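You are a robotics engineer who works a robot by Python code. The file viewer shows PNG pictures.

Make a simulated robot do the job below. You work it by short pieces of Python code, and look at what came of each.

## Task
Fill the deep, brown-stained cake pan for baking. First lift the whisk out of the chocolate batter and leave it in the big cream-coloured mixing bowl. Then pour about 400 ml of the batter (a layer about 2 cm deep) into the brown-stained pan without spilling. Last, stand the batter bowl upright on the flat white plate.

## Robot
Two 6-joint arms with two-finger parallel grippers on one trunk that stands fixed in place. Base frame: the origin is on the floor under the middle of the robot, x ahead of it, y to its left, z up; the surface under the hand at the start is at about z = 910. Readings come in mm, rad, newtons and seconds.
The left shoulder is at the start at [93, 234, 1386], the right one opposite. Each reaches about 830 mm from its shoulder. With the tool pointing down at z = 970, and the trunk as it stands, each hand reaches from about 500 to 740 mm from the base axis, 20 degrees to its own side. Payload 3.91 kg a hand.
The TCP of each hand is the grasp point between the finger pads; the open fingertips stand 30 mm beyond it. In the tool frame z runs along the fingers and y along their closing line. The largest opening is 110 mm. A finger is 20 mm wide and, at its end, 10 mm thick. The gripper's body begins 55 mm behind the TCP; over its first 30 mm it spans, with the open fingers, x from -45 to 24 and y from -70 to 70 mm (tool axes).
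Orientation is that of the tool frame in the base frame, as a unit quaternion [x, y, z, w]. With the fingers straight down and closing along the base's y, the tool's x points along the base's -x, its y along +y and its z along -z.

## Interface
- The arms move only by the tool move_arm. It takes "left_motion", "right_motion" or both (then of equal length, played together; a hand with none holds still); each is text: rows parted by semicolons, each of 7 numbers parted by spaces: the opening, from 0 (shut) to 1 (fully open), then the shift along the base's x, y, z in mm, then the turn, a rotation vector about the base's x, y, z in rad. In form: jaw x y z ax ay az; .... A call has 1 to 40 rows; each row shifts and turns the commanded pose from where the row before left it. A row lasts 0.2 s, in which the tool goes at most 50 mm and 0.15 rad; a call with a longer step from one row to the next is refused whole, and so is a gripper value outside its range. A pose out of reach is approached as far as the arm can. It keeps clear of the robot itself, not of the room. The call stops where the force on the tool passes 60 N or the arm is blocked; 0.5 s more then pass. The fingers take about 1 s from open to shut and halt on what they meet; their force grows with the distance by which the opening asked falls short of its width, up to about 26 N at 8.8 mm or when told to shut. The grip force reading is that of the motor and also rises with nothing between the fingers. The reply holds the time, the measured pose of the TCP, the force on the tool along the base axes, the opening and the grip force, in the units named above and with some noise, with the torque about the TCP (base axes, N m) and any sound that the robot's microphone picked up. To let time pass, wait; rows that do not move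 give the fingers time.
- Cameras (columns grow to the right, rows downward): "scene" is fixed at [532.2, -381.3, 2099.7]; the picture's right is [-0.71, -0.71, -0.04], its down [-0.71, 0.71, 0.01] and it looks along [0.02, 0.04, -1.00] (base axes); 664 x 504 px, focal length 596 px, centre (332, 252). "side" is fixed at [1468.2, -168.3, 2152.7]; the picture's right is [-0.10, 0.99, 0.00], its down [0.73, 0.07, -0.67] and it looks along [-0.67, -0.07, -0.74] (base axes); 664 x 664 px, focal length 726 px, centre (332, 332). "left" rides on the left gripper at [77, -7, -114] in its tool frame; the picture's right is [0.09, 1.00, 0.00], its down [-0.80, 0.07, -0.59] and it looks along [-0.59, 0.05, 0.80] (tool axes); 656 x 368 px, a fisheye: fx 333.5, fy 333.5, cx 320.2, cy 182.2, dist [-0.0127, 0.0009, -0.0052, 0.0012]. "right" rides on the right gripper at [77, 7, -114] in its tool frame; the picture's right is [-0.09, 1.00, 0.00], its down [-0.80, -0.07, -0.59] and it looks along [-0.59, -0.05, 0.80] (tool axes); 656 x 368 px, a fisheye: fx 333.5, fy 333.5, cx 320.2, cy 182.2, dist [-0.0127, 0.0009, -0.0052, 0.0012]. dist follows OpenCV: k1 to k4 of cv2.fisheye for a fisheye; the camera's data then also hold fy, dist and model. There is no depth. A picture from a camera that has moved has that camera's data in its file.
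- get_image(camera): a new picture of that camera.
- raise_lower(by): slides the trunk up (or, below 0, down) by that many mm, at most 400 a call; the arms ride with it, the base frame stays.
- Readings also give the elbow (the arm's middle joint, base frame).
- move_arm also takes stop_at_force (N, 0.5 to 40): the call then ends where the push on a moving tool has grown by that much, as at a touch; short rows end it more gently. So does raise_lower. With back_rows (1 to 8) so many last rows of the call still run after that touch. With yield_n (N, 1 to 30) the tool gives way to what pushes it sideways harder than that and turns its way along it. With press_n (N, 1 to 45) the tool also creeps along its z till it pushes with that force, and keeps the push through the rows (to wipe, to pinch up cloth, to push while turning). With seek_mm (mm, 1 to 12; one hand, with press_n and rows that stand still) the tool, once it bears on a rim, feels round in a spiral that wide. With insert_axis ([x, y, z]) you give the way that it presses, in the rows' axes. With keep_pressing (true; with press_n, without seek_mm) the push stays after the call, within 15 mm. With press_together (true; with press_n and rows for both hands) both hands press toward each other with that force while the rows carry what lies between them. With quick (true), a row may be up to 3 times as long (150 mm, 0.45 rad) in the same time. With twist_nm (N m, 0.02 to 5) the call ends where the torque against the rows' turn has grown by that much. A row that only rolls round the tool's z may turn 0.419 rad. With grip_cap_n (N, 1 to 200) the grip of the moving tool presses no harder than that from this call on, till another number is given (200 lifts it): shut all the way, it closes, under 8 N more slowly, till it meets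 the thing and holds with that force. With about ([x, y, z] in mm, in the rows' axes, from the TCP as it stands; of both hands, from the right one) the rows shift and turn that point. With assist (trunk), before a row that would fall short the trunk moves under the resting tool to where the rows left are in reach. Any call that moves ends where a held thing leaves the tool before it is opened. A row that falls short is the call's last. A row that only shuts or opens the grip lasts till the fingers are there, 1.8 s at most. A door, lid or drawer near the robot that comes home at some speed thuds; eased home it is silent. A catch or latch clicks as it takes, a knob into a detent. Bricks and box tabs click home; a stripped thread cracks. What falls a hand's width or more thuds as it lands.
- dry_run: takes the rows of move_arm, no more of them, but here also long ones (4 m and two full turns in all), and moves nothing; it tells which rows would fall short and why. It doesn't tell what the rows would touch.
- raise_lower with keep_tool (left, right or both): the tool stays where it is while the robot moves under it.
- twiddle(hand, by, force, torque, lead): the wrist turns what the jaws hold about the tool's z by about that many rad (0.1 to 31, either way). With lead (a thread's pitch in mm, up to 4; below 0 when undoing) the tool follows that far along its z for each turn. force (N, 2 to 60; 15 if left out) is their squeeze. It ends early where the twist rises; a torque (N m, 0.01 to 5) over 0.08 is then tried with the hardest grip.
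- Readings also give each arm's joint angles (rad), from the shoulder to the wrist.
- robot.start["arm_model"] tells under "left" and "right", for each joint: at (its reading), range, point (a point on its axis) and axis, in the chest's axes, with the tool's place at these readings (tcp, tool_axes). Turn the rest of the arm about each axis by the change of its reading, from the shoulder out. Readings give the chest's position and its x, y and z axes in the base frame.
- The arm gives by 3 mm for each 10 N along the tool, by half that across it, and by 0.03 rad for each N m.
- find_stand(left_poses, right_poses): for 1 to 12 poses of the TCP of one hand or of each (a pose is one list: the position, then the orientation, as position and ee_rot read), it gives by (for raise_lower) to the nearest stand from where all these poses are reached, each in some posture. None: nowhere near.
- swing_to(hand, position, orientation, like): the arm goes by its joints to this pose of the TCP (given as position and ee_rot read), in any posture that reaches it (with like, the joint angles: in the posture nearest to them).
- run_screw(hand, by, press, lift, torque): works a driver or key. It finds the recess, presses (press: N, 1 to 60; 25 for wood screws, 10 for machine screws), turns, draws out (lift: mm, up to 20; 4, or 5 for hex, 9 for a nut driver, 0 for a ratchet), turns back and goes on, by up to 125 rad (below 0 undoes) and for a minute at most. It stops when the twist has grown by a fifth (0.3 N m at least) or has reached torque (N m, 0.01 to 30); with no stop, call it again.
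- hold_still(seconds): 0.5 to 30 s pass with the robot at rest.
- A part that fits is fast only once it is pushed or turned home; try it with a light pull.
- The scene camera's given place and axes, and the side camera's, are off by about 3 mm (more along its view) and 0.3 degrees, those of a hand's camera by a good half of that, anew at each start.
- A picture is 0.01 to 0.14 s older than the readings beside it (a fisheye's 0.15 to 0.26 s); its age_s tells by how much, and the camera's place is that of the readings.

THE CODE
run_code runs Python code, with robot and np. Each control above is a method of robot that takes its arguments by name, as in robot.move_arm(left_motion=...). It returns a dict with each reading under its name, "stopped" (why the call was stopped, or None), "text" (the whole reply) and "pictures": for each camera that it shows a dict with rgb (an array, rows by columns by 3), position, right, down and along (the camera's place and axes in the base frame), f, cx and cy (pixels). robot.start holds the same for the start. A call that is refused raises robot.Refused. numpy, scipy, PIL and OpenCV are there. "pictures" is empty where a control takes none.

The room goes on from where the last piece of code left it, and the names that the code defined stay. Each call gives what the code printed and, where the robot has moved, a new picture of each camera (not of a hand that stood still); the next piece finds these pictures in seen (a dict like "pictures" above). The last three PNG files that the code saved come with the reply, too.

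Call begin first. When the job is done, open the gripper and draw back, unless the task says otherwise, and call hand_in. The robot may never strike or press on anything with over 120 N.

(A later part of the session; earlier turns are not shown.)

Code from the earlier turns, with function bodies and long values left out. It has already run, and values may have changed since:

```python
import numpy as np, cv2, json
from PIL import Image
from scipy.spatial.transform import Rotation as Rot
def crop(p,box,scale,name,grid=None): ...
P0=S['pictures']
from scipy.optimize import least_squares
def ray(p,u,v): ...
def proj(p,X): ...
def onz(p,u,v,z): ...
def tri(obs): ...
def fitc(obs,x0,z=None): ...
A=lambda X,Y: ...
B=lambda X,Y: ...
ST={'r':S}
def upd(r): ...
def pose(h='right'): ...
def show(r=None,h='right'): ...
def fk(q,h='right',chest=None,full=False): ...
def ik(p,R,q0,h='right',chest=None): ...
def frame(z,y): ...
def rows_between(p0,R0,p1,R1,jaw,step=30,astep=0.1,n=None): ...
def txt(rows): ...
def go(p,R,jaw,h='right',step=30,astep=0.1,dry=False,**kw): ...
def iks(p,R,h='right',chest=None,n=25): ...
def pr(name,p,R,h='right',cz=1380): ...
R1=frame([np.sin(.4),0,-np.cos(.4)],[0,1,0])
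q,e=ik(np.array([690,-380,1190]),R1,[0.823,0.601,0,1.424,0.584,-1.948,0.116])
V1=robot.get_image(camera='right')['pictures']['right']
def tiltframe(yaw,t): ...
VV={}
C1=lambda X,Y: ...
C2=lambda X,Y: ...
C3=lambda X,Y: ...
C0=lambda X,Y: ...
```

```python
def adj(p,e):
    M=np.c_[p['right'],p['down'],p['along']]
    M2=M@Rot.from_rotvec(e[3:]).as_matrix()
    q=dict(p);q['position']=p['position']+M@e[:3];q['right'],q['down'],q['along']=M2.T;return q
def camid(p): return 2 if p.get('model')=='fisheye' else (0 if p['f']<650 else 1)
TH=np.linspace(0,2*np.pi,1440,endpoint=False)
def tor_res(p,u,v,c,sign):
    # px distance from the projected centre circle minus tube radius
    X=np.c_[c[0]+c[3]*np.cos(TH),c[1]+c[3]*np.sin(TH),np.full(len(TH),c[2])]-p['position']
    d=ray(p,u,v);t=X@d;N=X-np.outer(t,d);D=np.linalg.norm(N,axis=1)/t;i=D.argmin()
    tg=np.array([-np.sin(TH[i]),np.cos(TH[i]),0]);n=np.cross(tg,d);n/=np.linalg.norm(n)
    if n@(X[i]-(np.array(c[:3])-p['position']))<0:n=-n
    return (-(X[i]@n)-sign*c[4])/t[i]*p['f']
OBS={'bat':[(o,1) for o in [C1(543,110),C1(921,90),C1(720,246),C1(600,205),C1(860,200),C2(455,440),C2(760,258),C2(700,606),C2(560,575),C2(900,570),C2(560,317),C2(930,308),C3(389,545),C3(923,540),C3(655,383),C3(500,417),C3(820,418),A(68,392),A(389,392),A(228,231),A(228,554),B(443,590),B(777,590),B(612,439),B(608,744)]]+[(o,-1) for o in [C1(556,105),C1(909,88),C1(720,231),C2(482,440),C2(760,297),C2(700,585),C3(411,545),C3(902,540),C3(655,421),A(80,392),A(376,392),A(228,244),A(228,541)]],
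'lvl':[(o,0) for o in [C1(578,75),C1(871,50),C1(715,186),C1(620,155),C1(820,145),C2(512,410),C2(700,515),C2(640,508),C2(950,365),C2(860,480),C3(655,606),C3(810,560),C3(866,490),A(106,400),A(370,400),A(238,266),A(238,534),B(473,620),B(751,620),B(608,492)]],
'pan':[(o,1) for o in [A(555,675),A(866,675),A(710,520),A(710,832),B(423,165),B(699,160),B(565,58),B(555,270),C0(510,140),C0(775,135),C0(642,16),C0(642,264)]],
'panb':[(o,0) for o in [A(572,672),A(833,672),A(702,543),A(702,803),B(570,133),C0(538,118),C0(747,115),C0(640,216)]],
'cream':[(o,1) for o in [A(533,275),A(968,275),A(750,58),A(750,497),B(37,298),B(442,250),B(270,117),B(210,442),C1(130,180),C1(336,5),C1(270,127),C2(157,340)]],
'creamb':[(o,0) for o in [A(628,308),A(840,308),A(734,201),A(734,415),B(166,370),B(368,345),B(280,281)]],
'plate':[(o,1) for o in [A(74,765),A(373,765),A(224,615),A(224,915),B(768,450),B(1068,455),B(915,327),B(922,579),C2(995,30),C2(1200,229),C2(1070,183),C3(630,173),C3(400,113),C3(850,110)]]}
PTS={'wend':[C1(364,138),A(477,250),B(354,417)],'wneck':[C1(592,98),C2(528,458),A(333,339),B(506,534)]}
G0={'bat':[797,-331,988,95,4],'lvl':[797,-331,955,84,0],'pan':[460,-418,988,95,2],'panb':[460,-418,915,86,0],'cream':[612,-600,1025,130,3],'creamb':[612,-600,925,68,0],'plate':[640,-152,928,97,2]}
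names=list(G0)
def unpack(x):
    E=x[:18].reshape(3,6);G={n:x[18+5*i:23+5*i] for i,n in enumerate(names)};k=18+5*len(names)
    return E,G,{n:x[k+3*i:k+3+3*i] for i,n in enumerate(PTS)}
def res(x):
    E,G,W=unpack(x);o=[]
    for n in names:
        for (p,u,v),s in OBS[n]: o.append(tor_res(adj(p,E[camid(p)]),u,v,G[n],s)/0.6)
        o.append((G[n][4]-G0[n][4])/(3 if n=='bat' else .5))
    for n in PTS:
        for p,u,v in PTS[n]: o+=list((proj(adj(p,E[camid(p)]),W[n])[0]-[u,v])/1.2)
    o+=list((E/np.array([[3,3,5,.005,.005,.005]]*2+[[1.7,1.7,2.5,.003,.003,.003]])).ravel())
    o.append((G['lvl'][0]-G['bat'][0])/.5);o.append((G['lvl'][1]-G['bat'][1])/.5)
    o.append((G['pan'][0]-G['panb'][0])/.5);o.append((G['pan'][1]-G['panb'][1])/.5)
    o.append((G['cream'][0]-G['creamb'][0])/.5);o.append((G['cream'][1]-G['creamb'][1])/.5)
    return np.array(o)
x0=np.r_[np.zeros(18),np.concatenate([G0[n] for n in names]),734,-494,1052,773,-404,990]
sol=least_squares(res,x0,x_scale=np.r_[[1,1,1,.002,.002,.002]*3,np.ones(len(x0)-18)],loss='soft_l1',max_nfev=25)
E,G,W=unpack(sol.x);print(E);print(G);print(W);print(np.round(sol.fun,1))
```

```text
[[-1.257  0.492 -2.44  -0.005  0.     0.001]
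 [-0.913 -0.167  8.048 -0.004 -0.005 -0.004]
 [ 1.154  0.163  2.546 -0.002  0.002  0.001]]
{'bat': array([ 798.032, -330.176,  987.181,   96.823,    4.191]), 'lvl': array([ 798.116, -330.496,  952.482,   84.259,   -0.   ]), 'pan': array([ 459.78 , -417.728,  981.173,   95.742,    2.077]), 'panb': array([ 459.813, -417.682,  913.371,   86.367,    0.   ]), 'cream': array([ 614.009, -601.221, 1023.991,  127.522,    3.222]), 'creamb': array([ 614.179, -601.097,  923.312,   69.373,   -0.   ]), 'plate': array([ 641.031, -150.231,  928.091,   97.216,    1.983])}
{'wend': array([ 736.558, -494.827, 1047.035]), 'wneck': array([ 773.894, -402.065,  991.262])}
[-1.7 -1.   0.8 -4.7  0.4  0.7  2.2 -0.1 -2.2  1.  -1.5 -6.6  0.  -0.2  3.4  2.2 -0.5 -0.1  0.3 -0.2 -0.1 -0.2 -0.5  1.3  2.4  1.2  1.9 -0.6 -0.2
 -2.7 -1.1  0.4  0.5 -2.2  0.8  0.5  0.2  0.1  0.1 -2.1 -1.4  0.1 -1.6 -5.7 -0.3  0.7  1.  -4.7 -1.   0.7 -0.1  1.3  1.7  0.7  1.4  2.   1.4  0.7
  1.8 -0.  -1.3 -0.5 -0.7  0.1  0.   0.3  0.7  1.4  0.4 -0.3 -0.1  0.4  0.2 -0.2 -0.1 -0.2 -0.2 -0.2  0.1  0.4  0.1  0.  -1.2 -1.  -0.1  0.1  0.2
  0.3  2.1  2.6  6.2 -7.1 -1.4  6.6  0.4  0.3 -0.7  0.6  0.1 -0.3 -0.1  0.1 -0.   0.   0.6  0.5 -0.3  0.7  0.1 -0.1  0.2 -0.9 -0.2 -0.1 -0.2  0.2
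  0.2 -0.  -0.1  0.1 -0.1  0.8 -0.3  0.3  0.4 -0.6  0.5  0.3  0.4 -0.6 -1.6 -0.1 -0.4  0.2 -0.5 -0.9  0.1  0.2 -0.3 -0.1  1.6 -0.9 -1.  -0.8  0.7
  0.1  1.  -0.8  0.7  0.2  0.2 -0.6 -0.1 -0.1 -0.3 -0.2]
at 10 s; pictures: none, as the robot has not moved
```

```python
def cam(c='right'):
    p=robot.get_image(camera=c)['pictures'][c];return adj(p,E[camid(p)])
def overlay(p,box,scale,name,circs=(),pts=(),lines=(),gamma=1):
    x0,y0,x1,y1=box
    c=cv2.resize(np.ascontiguousarray(p['rgb'][y0:y1,x0:x1]),None,fx=scale,fy=scale,interpolation=cv2.INTER_CUBIC)
    if gamma!=1: c=(255*(c/255.)**gamma).astype(np.uint8)
    T=lambda X:((proj(p,X)-[x0,y0])*scale)
    for k in circs:
        th=TH[::16];X=np.c_[k[0]+k[3]*np.cos(th),k[1]+k[3]*np.sin(th),np.full(len(th),k[2])]
        for u,v in T(X): cv2.circle(c,(int(u),int(v)),1,(0,255,0),-1)
    for X in pts:
        for u,v in T(X): cv2.circle(c,(int(u),int(v)),2,(255,0,0),-1)
    for a,b in lines:
        for u,v in T(np.linspace(a,b,20)): cv2.circle(c,(int(u),int(v)),1,(0,128,255),-1)
    Image.fromarray(c).save(name)
hd=W['wend']-W['wneck'];hd/=np.linalg.norm(hd)
rad=np.array([.93,-.37,0]);z0=rad*np.sin(.45)+[0,0,-np.cos(.45)]
Rw=frame(z0,np.cross(z0,hd));print(Rw.as_matrix())
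gw=W['wend']-42*hd-6*z0;print(gw)
for cz in (1380,1320):
    for p in (gw,gw-75*z0,gw+[0,0,130]):
        print(cz,ik(p,Rw,[1,.5,0,.8,.3,-1.3,1.5],chest=[6,-.7,cz]),ik(p,Rw,[1,.5,0,.8,.3,-1.3,-1.5],chest=[6,-.7,cz]))
go([690,-380,1190],R1,1);show()
upd(robot.raise_lower(by=-50));show()
print(go(gw-75*z0,Rw,.5,dry=True)['text'])
```

```text
[[-0.165 -0.9    0.404]
 [-0.981  0.108 -0.161]
 [ 0.101 -0.423 -0.9  ]]
[ 747.827 -459.834 1031.979]
1380 (array([ 1.017,  0.484,  0.   ,  0.379,  0.305, -1.022, -1.658]), np.float64(1.394163632947553e-12)) (array([ 1.017,  0.484,  0.   ,  0.379,  0.305, -1.022, -1.658]), np.float64(1.3931387220678272e-12))
1380 (array([ 0.85 ,  0.534,  0.   ,  0.943,  0.328, -1.409, -1.539]), np.float64(3.5044042047074263e-13)) (array([ 0.85 ,  0.534,  0.   ,  0.943,  0.328, -1.409, -1.539]), np.float64(7.547658429531065e-13))
1380 (array([ 1.042,  0.563,  0.   ,  0.745,  0.322, -1.415, -1.602]), np.float64(3.216778821661149e-13)) (array([ 1.042,  0.563,  0.   ,  0.745,  0.322, -1.415, -1.602]), np.float64(1.8647312829099045e-13))
1320 (array([ 0.991,  0.522,  0.   ,  0.626,  0.311, -1.242, -1.616]), np.float64(1.9961726623237917e-13)) (array([ 0.991,  0.522,  0.   ,  0.626,  0.311, -1.242, -1.616]), np.float64(1.4125301921803328e-13))
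1320 (array([ 0.912,  0.573,  0.   ,  1.014,  0.35 , -1.544, -1.531]), np.float64(1.7340909776342214e-13)) (array([ 0.912,  0.573,  0.   ,  1.014,  0.35 , -1.544, -1.531]), np.float64(5.150542869900626e-13))
1320 (array([ 1.121,  0.594,  0.   ,  0.776,  0.325, -1.528, -1.606]), np.float64(2.6714706781481406e-13)) (array([ 1.121,  0.594,  0.   ,  0.776,  0.325, -1.528, -1.606]), np.float64(5.995600325142966e-13))
t 12.4 stop None p [688.8, -382.1, 1191.3] z [ 0.382  0.004 -0.924] y [0.001 1.    0.004] F [-0.5, 0.1, -0.3] T [0.0, 0.0, 0.01] open 109.8 g 0.0 q [0.871, 0.565, 0.0, 1.293, 0.525, -1.782, 0.063] elb [363.1, -387.5, 1216.4] chest [6.9, -0.6, 1378.2]
t 13.6 stop None p [687.9, -380.0, 1142.2] z [ 0.384  0.005 -0.923] y [0.001 1.    0.006] F [0.1, 0.3, 0.8] T [0.01, -0.01, -0.03] open 109.8 g 0.1 q [0.871, 0.564, 0.0, 1.293, 0.524, -1.778, 0.061] elb [362.1, -385.4, 1169.9] chest [6.1, -1.6, 1330.0]
every row is in reach
at 14 s; pictures: scene, right, left, side
```

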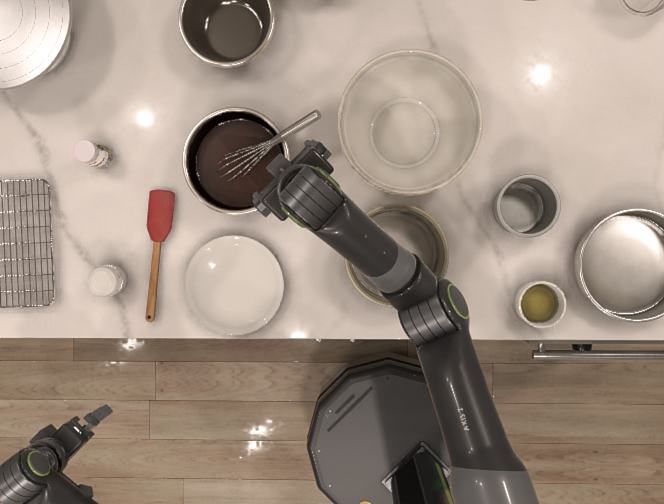

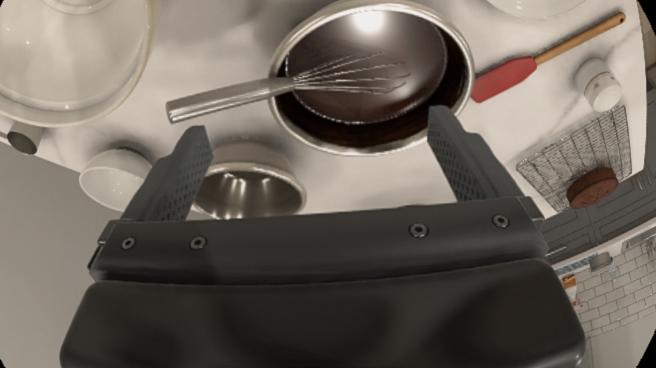

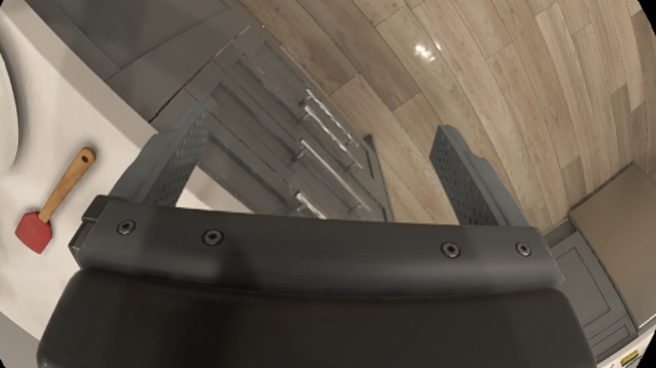

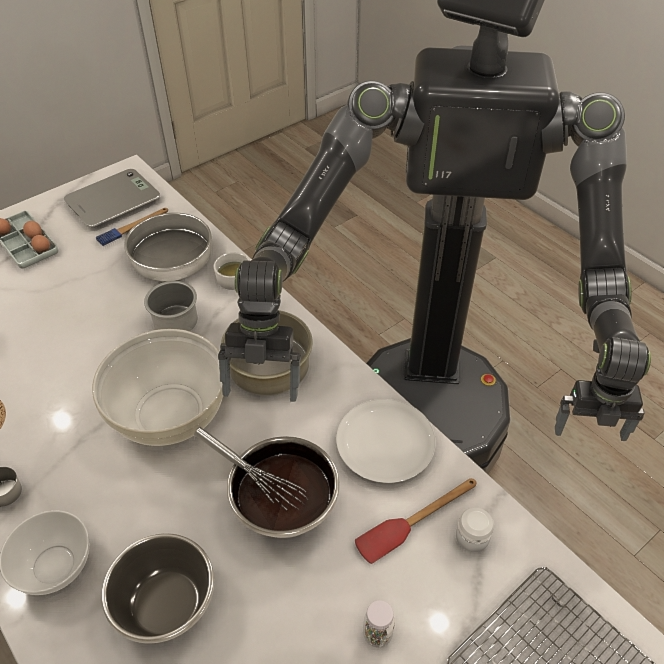

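```python
V4=cam()
overlay(V4,(130,0,520,200),3,'a.png',[G['bat'],G['lvl']],lines=[(W['wend'],W['wneck'])])
go(gw-75*z0+[0,0,30],Rw,.5);go(gw-70*z0,Rw,.5);show()
r=robot.hold_still(seconds=1);print(r['text'])
V5=cam()
overlay(V5,(130,0,520,230),3,'b.png',[G['bat'],G['lvl']],lines=[(W['wend'],W['wneck'])])
```

```text
t 17.9 stop None p [721.0, -449.7, 1094.6] z [ 0.407 -0.168 -0.898] y [-0.897  0.11  -0.428] F [0.3, -0.1, -0.4] T [-0.01, 0.04, 0.01] open 54.6 g 0.0 q [0.881, 0.567, 0.0, 1.038, 0.342, -1.527, -1.518] elb [362.5, -391.2, 1175.0] chest [6.7, -1.6, 1330.5]
clock: 18.9
left_position: [641.2, 234.9, 1030.1]
left_ee_rot: [0.0, 1.0, 0.0, -0.001]
left_contact_force: [-0.3, -0.4, -0.4]
left_mean force: [-0.08, -0.13, 0.27]
left_wrist_torque: [-0.03, 0.02, 0.02]
left_opening: 110.1
left_gripper_force: 0.1
left_joint angles: [0.838, 0.194, 0.0, 1.19, 0.232, -2.004, 0.141]
left_elbow: [363.9, 267.1, 1118.2]
right_position: [720.9, -449.5, 1094.6]
right_ee_rot: [-0.637, 0.737, -0.202, 0.103]
right_contact_force: [0.1, 0.4, -1.2]
right_mean force: [0.14, 0.08, -0.1]
right_wrist_torque: [-0.05, 0.01, 0.03]
right_opening: 54.6
right_gripper_force: 0.0
right_joint angles: [0.883, 0.567, 0.0, 1.037, 0.344, -1.527, -1.518]
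right_elbow: [362.5, -391.2, 1175.0]
trunk travel left (down, up): [-825.0, 115.0]
chest position: [6.6, -1.6, 1330.5]
chest axes: [[1.0, 0.0, -0.0054], [0.0, 1.0, 0.0008], [0.0054, -0.0008, 1.0]]
at 19 s; pictures: scene, right, side, a.png, b.png
```

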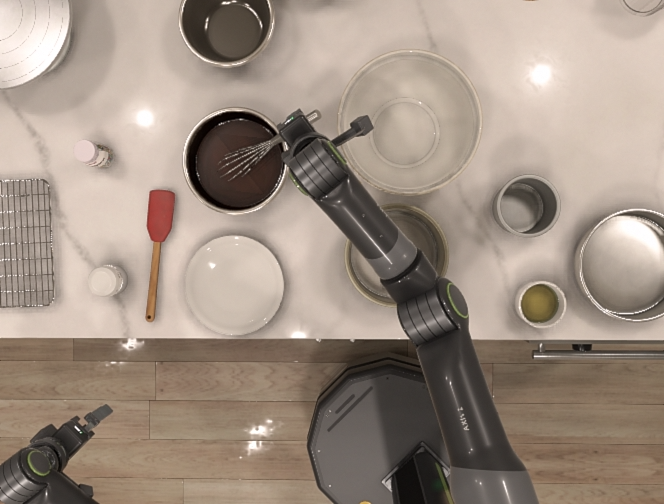

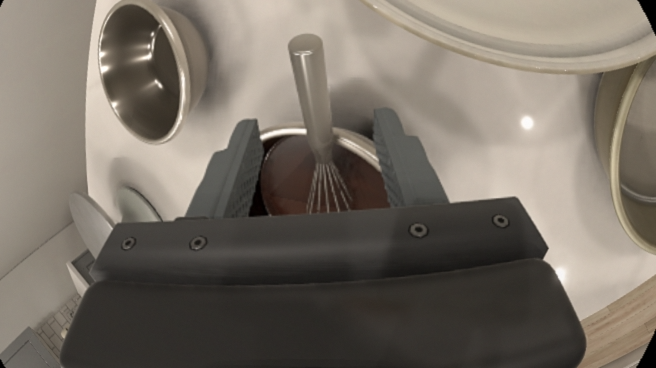

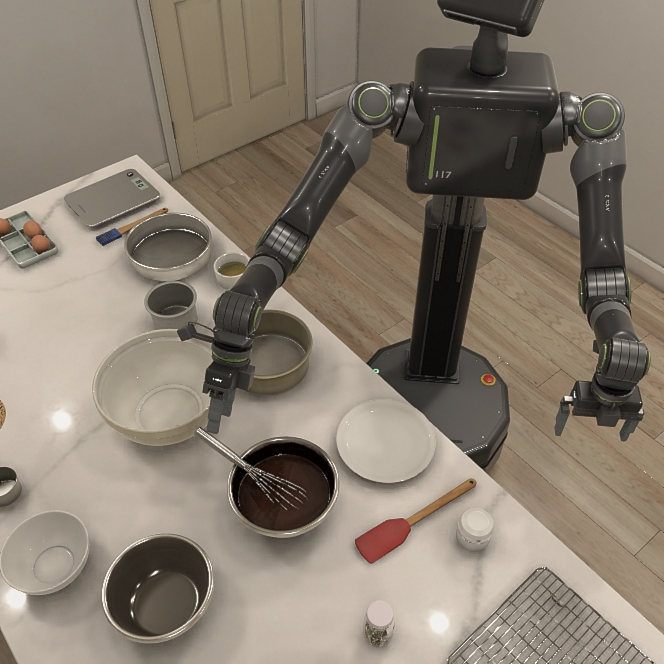

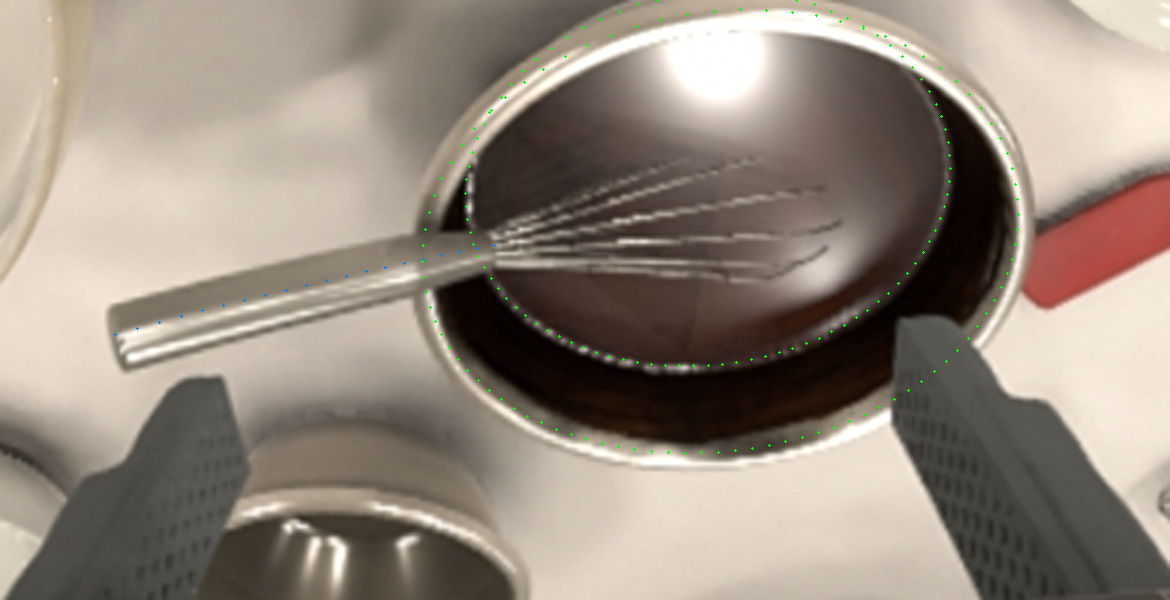

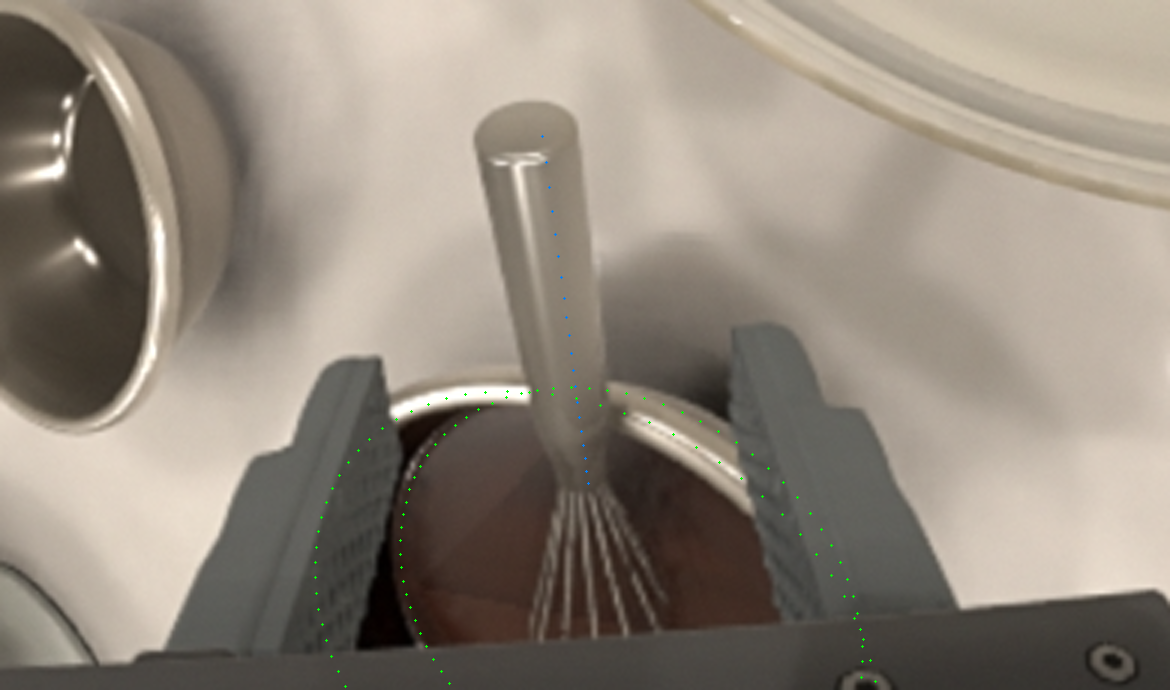

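```python
D4=lambda X,Y:(V4,130+X/3,Y/3);D5=lambda X,Y:(V5,130+X/3,Y/3)
we,e1=tri([D4(118,337),D5(526,131)]);wn,e2=tri([D4(494,250),D5(582,490)]);print(we,e1,wn,e2)
hd=(we-wn)/np.linalg.norm(we-wn)
Rw=frame(z0,np.cross(z0,hd));gw=we-42*hd-5*z0
go(gw-30*z0,Rw,.5,step=15,stop_at_force=5);go(gw,Rw,.5,step=10,stop_at_force=5);show();print(gw)
r=upd(robot.move_arm(right_motion='0.3 0 0 0 0 0 0; 0 0 0 0 0 0 0; 0 0 0 0 0 0 0; 0 0 0 0 0 0 0'));show()
```

```text
[ 740.37  -496.313 1044.657] [array([0.3, 0.4]), array([ 0.7, -0.4])] [ 773.878 -401.945  994.188] [array([0.3, 0.5]), array([ 0.6, -0.4])]
t 23.0 stop None p [750.9, -461.0, 1031.5] z [ 0.407 -0.156 -0.9  ] y [-0.901  0.094 -0.424] F [0.4, 1.2, -0.1] T [0.01, -0.01, 0.02] open 54.6 g 0.0 q [0.967, 0.52, 0.0, 0.654, 0.318, -1.241, -1.623] elb [383.5, -368.1, 1192.4] chest [6.8, -1.6, 1330.5]
[ 750.897 -460.164 1030.257]
t 24.6 stop None p [750.7, -462.0, 1032.5] z [ 0.404 -0.156 -0.901] y [-0.902  0.096 -0.421] F [-0.1, -0.3, 0.0] T [-0.04, 0.0, -0.05] open 17.4 g 25.8 q [0.97, 0.522, 0.0, 0.651, 0.318, -1.243, -1.625] elb [383.2, -367.2, 1191.2] chest [6.9, -1.6, 1330.5]
at 25 s; pictures: scene, right, side
```

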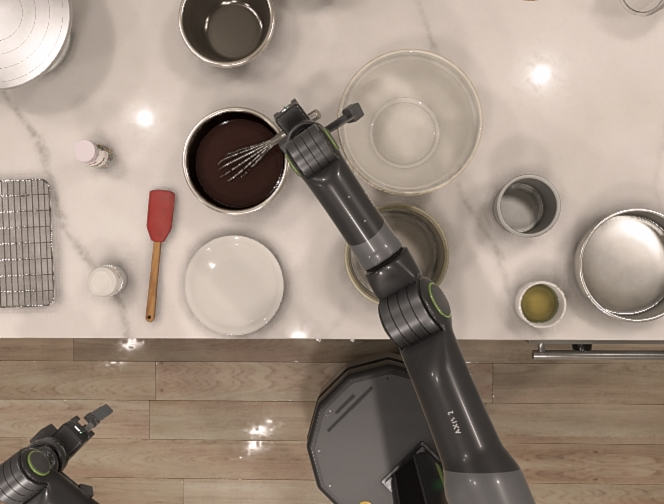

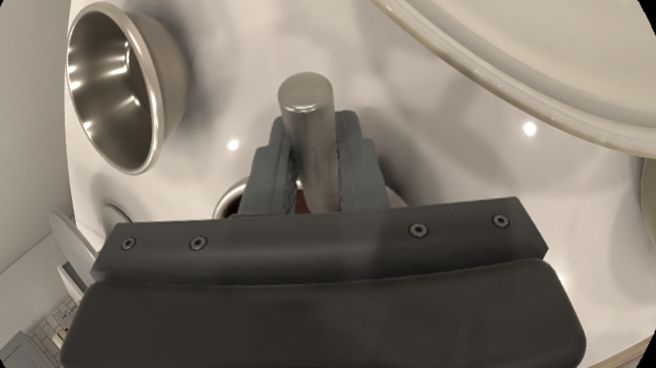

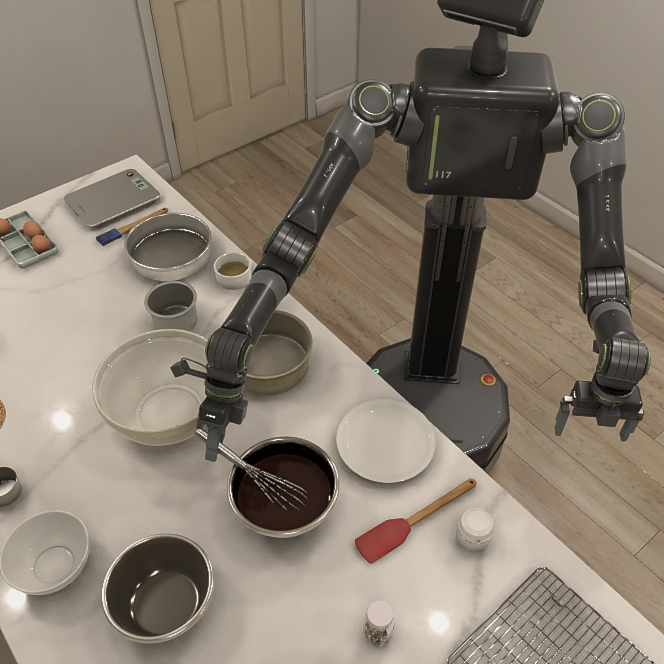

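```python
pg,Rg=pose()
hh=np.array([hd[0],hd[1],0]);hh/=np.linalg.norm(hh)
go(pg+[0,0,30]+hh*5,Rg,0,step=6);go(pg+[0,0,75]+hh*20,Rg,0,step=8);show()
s1=cam('scene');s2=cam('side')
r=upd(robot.hold_still(seconds=6));print(r['right_mean force'],r['right_wrist_torque'])
s3=cam('scene');s4=cam('side')
crop(s3,(170,80,350,230),5,'a.png',20);crop(s2,(170,370,360,560),5,'b.png',20);crop(s4,(170,370,360,560),5,'c.png',20)
```

```text
t 28.2 stop None p [746.7, -480.3, 1106.7] z [ 0.404 -0.156 -0.901] y [-0.902  0.096 -0.421] F [0.3, 0.0, -0.2] T [-0.04, 0.04, -0.01] open 17.4 g 26.2 q [1.023, 0.597, 0.0, 0.756, 0.358, -1.41, -1.639] elb [385.5, -387.3, 1218.6] chest [6.9, -1.8, 1330.5]
[0.05, -0.05, -0.53] [-0.02, 0.0, -0.03]
at 34 s; pictures: scene, right, side, a.png, b.png, c.png
```

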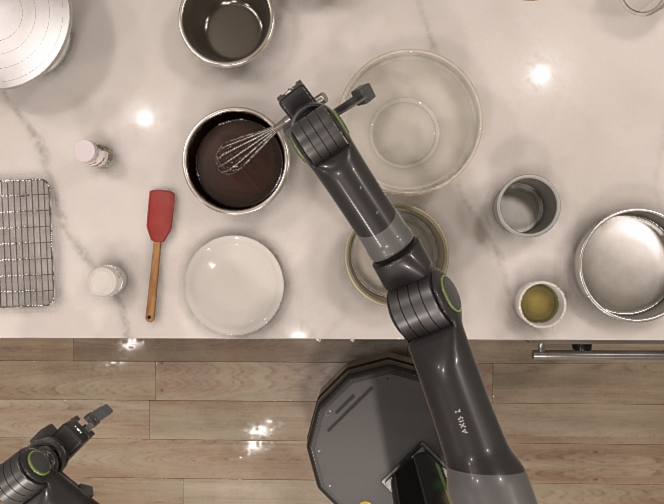

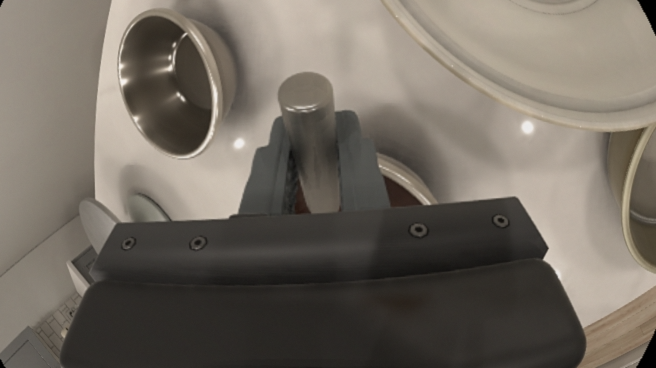

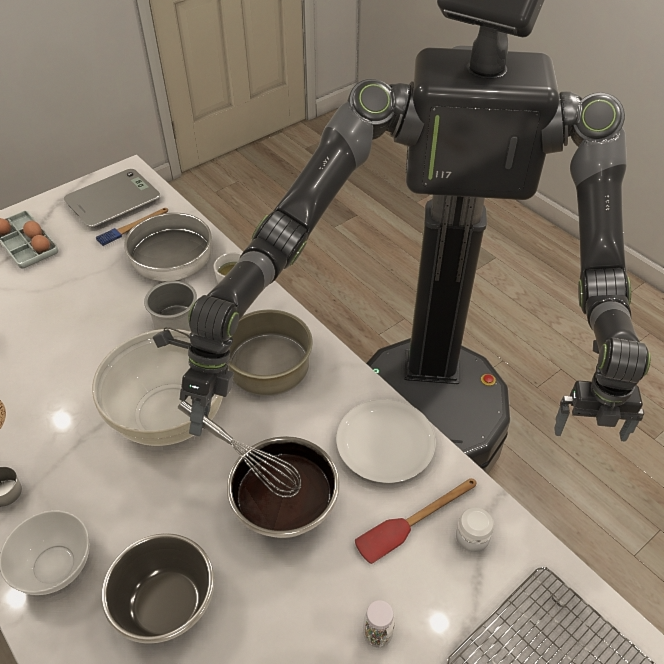

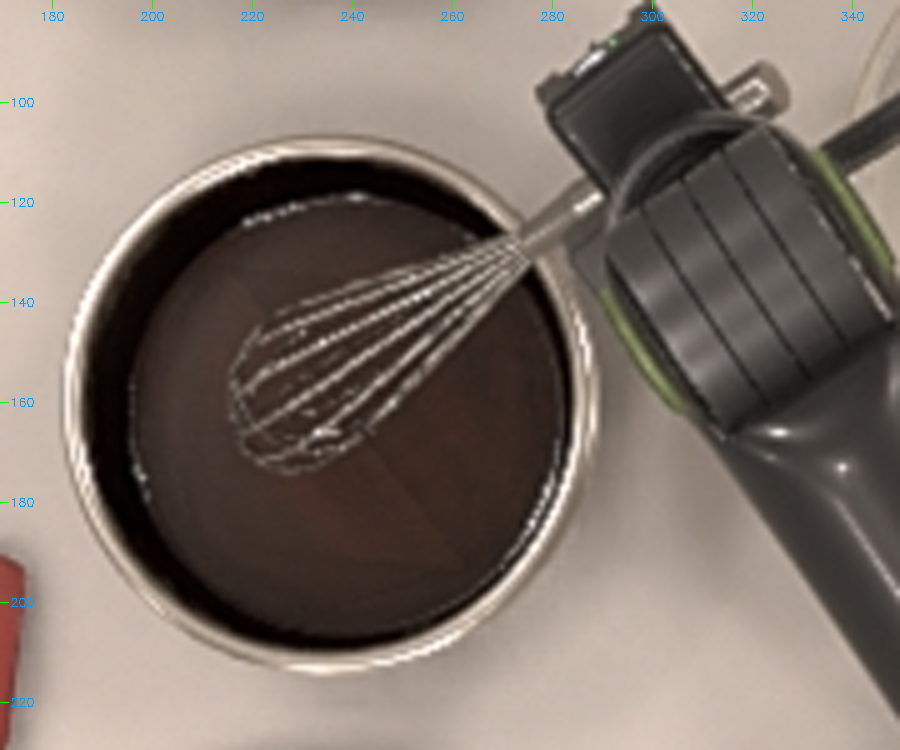

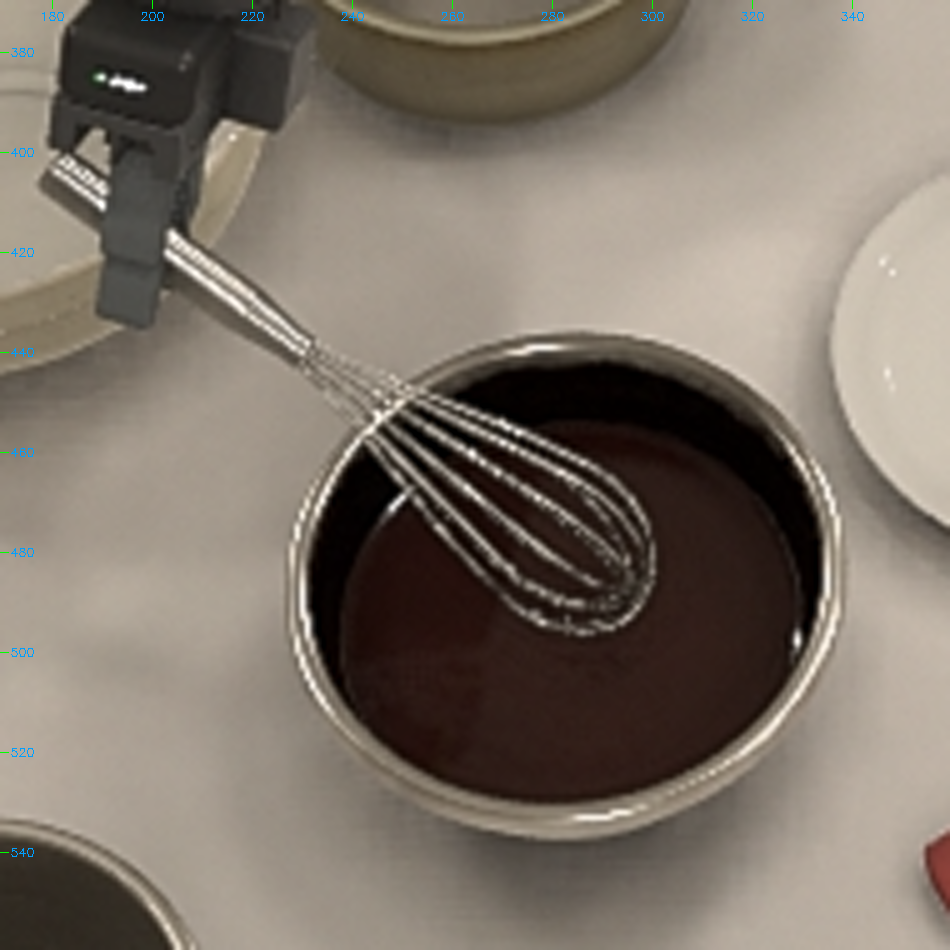

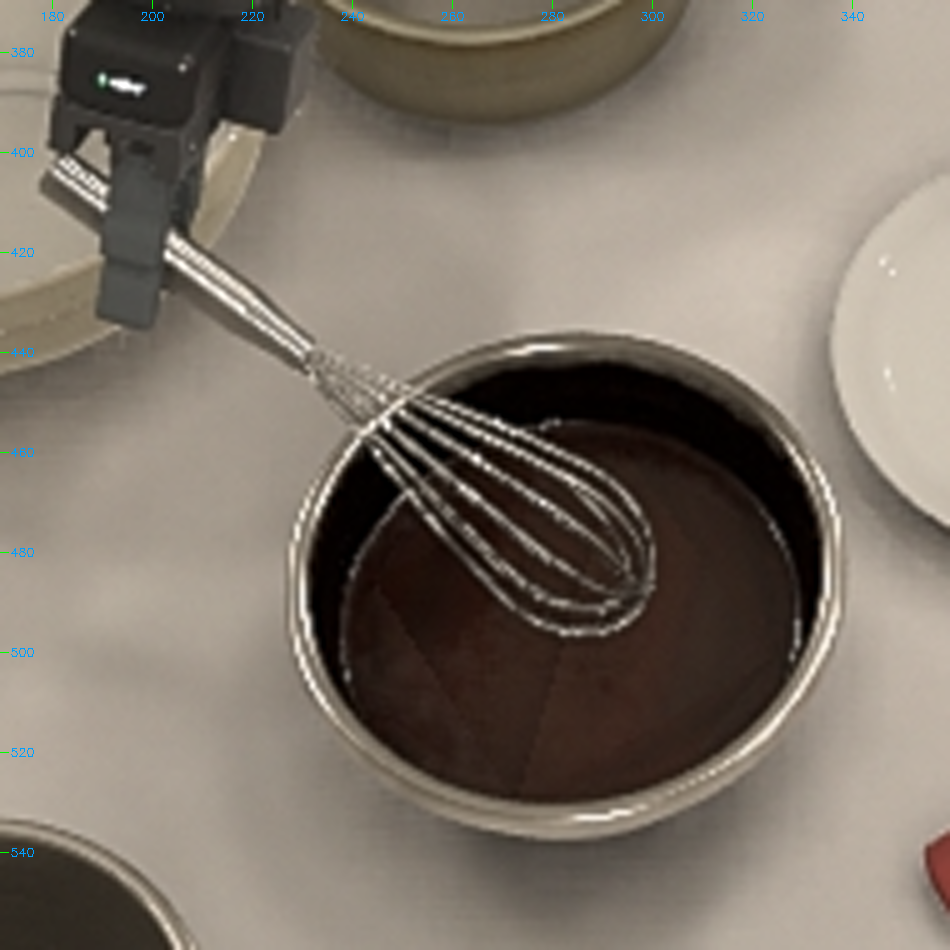

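```python
a=lambda X,Y:(s3,170+X/5,80+Y/5);b=lambda X,Y:(s4,170+X/5,370+Y/5)
tip,e=tri([a(240,442),b(640,607)]);print(tip,e)
nk,e=tri([a(524,245),b(313,361)]);print(nk,e)
en,e=tri([a(778,85),b(52,170)]);print(en,e,np.linalg.norm(en-tip))
ax=(en-tip)/np.linalg.norm(en-tip);print(ax,hd)
p,R=pose()
headT=R.inv().apply(tip+30*ax-p);axT=R.inv().apply(ax);endT=R.inv().apply(en-p);print(headT,axT,endT)
# target: head 10 mm to the handle side of the bowl centre, handle 33 deg up
yaw=-0.45
Rt=Rot.from_rotvec([0,0,yaw])*R
a2=Rt.apply(axT);h2=np.array([a2[0],a2[1],0]);h2/=np.linalg.norm(h2)
Rt=Rot.from_rotvec(np.cross(h2,[0,0,1])*(np.radians(35)-np.arcsin(a2[2])))*Rt
a2=Rt.apply(axT)
cc=G['cream'][:2]
head=np.r_[cc,948]+h2*0
pt=head-Rt.apply(headT);print(pt,a2,h2,np.linalg.norm(pt[:2]-cc))
s=127.5/np.hypot(*a2[:2]);print('axis z at rim',head[2]+s*a2[2],'dist from end',np.linalg.norm(endT-headT)-s)
print('fingertips',[ (np.linalg.norm((pt+Rt.apply([x,y,30]))[:2]-cc).round(),(pt+Rt.apply([x,y,30]))[2].round()) for x in (-10,10) for y in (-30,30)])
for dz in (0,140): print(ik(pt+[0,0,dz],Rt,ST['r']['right_joint angles']))
```

```text
[ 811.641 -299.218  991.863] [array([ 0.7, -1.2]), array([ 1.4, -0.2])]
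[ 769.693 -421.102 1066.61 ] [array([ 0.1, -0.1]), array([ 0.1, -0.1])]
[ 734.897 -515.253 1119.149] [array([ 0.2, -0.2]), array([ 0.3, -0. ])] 262.2262194076382
[-0.293 -0.824  0.485] [-0.299 -0.842  0.45 ]
[-172.254    7.246   89.324] [ 0.904 -0.019 -0.427] [37.693  2.771 -9.831]
[ 504.026 -709.482 1065.839] [-0.583 -0.576  0.574] [-0.711 -0.703  0.   ] 154.3262277715233
axis z at rim 1037.276461121738 dist from end 76.57745934055262
fingertips [(np.float64(145.0), np.float64(1049.0)), (np.float64(156.0), np.float64(1025.0)), (np.float64(165.0), np.float64(1053.0)), (np.float64(175.0), np.float64(1029.0))]
(array([ 0.366,  1.113,  0.   ,  1.17 ,  0.718, -1.397, -1.283]), np.float64(1.5918897654337758e-11))
(array([ 0.548,  1.277,  0.   ,  1.222,  0.818, -1.647, -1.315]), np.float64(3.6372264313945286e-13))
at 34 s; pictures: none, as the robot has not moved
```

```python
go(p+[0,0,75],R,0,step=15);show()
go(pt+[0,0,135],Rt,0,step=22,astep=.05);show()
go(pt+[0,0,25],Rt,0,step=15);show()
s3=cam('scene');s4=cam('side');V=cam()
p,R=pose()
overlay(s3,(320,30,520,230),4,'a.png',[G['cream']],pts=[p+R.apply(headT)])
overlay(s4,(60,270,260,470),4,'b.png',[G['cream']],pts=[p+R.apply(headT)])
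overlay(V,(0,0,656,230),2,'c.png',[G['cream']])
```

```text
t 35.7 stop None p [746.8, -478.6, 1182.0] z [ 0.404 -0.156 -0.901] y [-0.902  0.096 -0.421] F [0.2, 0.1, -0.1] T [-0.04, 0.02, 0.0] open 17.4 g 26.0 q [1.127, 0.635, 0.0, 0.784, 0.358, -1.548, -1.644] elb [396.6, -391.1, 1254.7] chest [7.0, -1.7, 1330.5]
t 39.9 stop None p [502.2, -710.9, 1201.9] z [ 0.225 -0.389 -0.893] y [-0.801  0.448 -0.397] F [0.8, -0.7, 0.1] T [-0.02, 0.03, 0.01] open 17.4 g 25.8 q [0.515, 1.297, 0.0, 1.253, 0.838, -1.639, -1.29] elb [192.2, -563.3, 1267.7] chest [5.8, -2.6, 1329.8]
t 42.7 stop None p [504.6, -707.6, 1090.1] z [ 0.228 -0.384 -0.895] y [-0.799  0.452 -0.397] F [-1.6, 0.2, 0.3] T [-0.05, -0.04, -0.01] open 17.4 g 26.0 q [0.37, 1.162, 0.0, 1.225, 0.756, -1.45, -1.255] elb [183.8, -549.1, 1213.3] chest [6.1, -2.4, 1329.8]
at 43 s; pictures: scene, right, side, a.png, b.png, c.png
```

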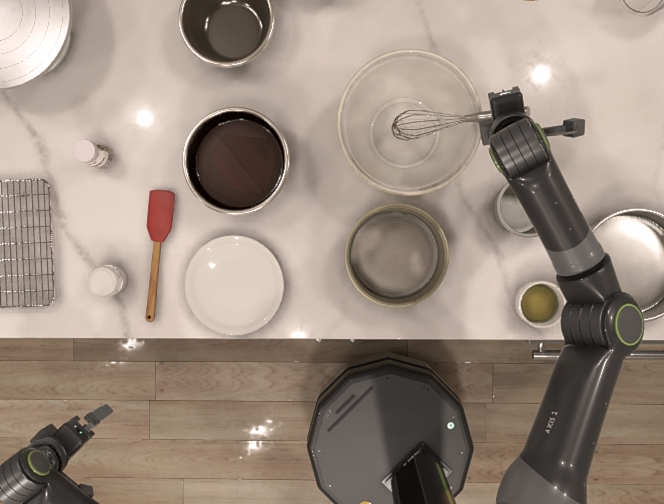

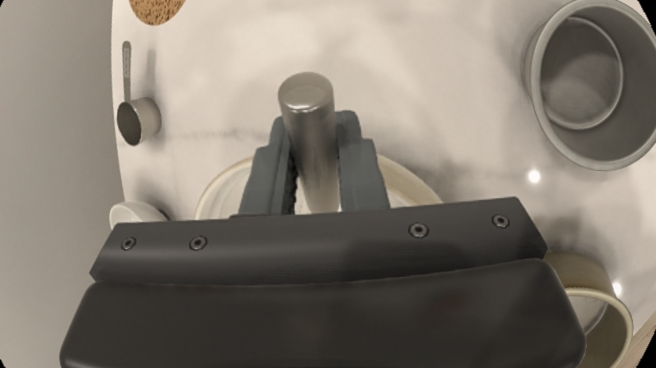

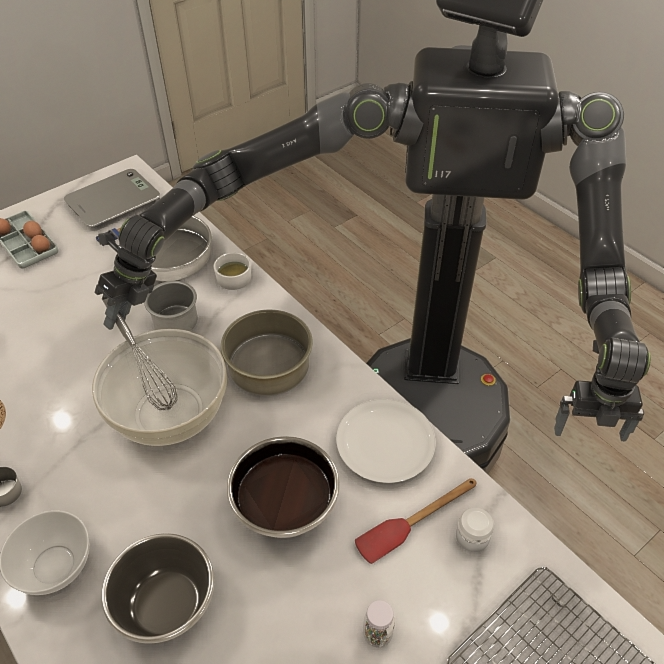

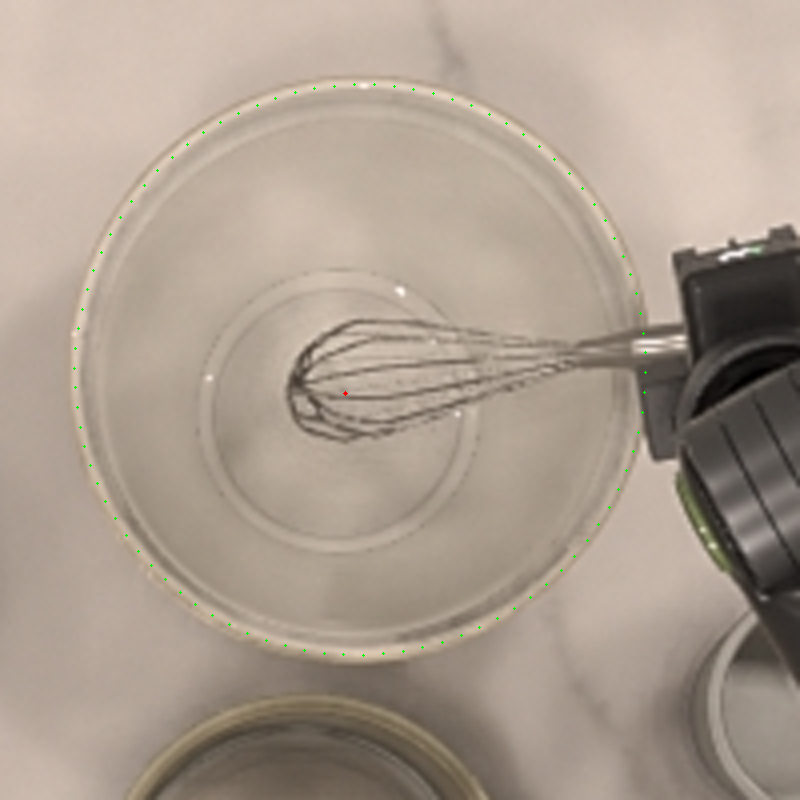

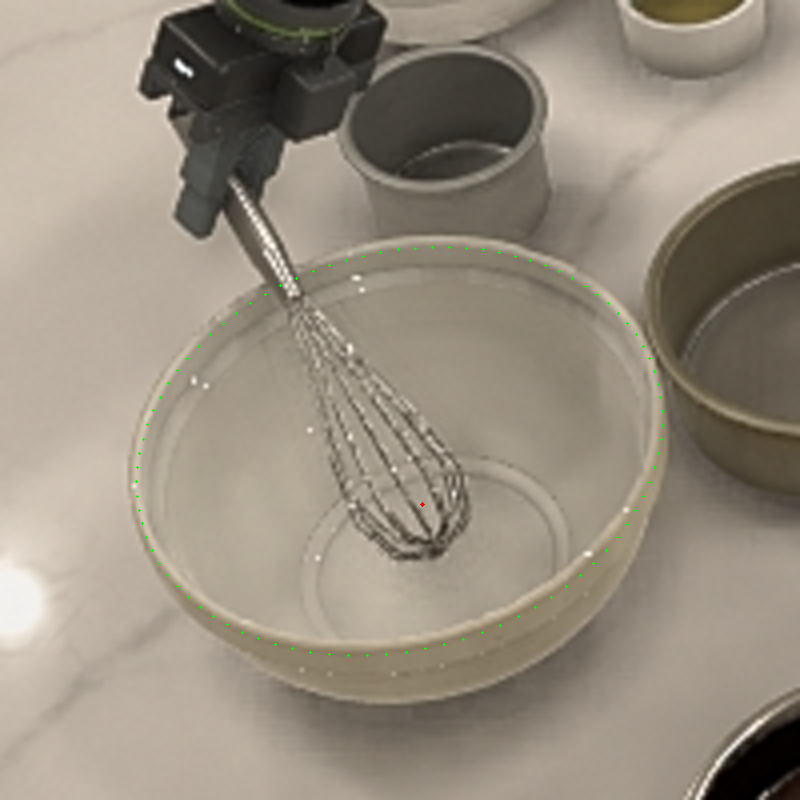

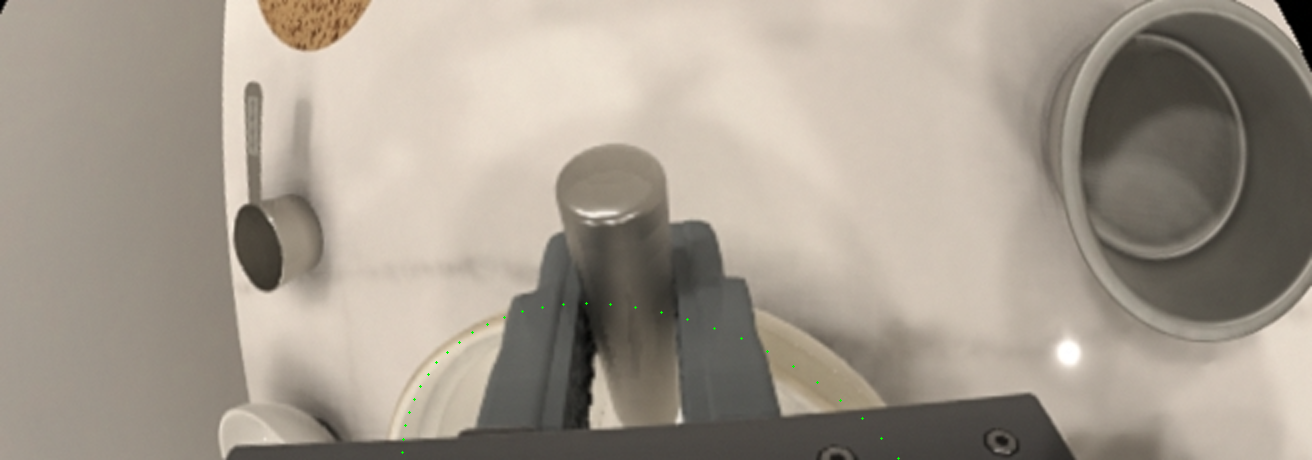

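```python
r=upd(robot.move_arm(right_motion='; '.join(['0 0 0 -2 0 0 0']*16),stop_at_force=2));show()
r=upd(robot.hold_still(seconds=1));print(r['right_mean force'],r['right_wrist_torque'])
s4=cam('side');p,R=pose()
overlay(s4,(60,270,260,470),4,'b.png',[G['cream']],pts=[p+R.apply(headT)])
```

```text
t 45.7 stop stopped in row 12 (right hand): the force on the tool changed by as much as was asked; the commanded pose now lies on the row's line, as far along as the tool got p [504.5, -708.6, 1071.5] z [ 0.228 -0.384 -0.895] y [-0.799  0.452 -0.397] F [0.4, -0.1, 0.6] T [-0.03, 0.0, 0.02] open 17.4 g 26.1 q [0.353, 1.134, 0.0, 1.204, 0.737, -1.41, -1.258] elb [181.8, -546.6, 1202.0] chest [6.0, -2.3, 1329.8]
[-0.07, 0.62, -0.37] [0.02, -0.02, -0.03]
at 47 s; pictures: scene, right, side, b.png
```

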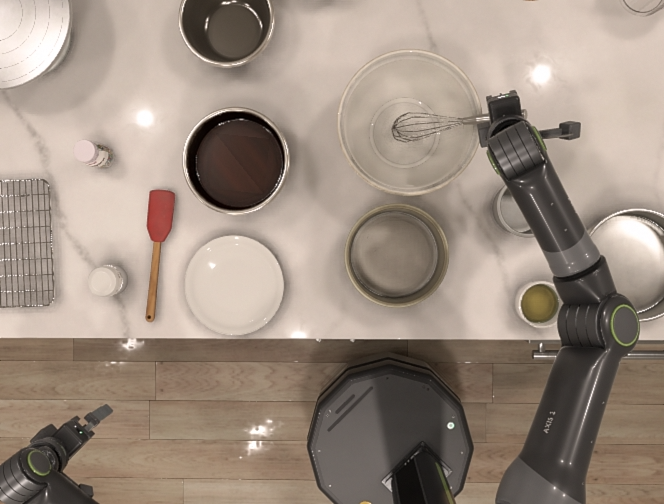

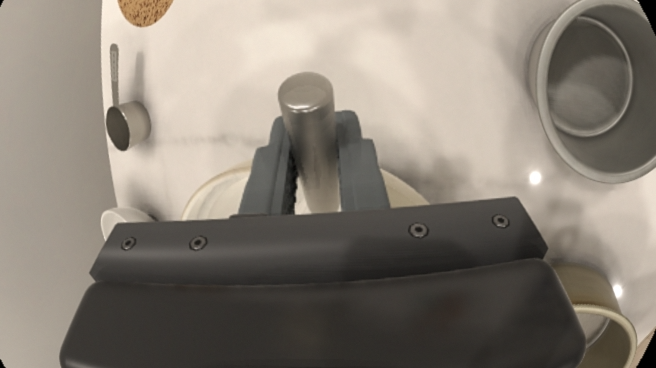

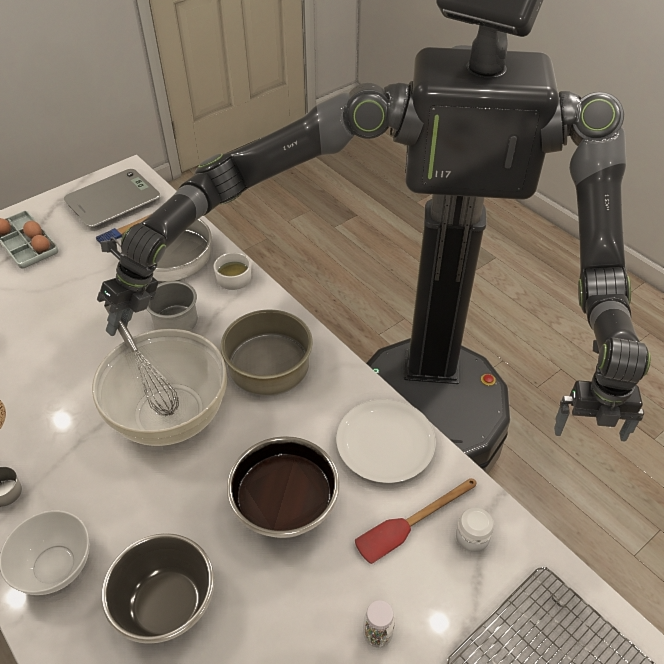

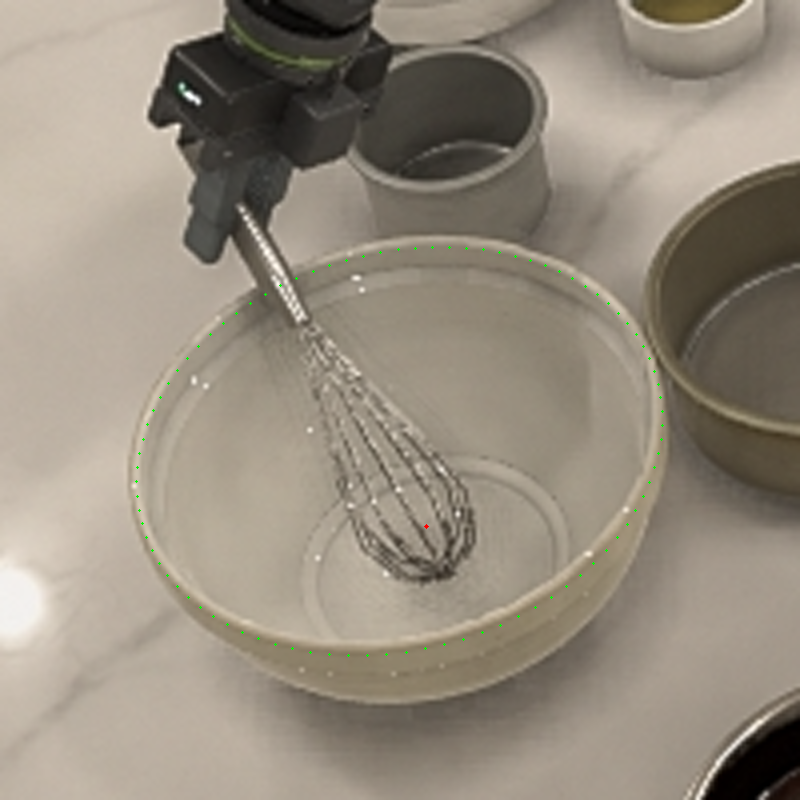

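```python
r=upd(robot.move_arm(right_motion='0 0 0 -1 0 0 0; 0 0 0 -1 0 0 0'));show()
r=upd(robot.hold_still(seconds=1.5));print(r['right_mean force'],r['right_wrist_torque'])
```

```text
t 47.3 stop None p [504.8, -708.9, 1070.4] z [ 0.233 -0.383 -0.894] y [-0.795  0.455 -0.402] F [0.6, 0.5, 2.2] T [0.08, -0.08, -0.04] open 17.4 g 26.1 q [0.351, 1.133, 0.0, 1.204, 0.737, -1.405, -1.258] elb [181.8, -546.6, 1202.0] chest [6.1, -0.9, 1330.4]
[0.36, 1.16, 3.33] [0.1, -0.08, 0.01]
at 49 s; pictures: scene, side
```

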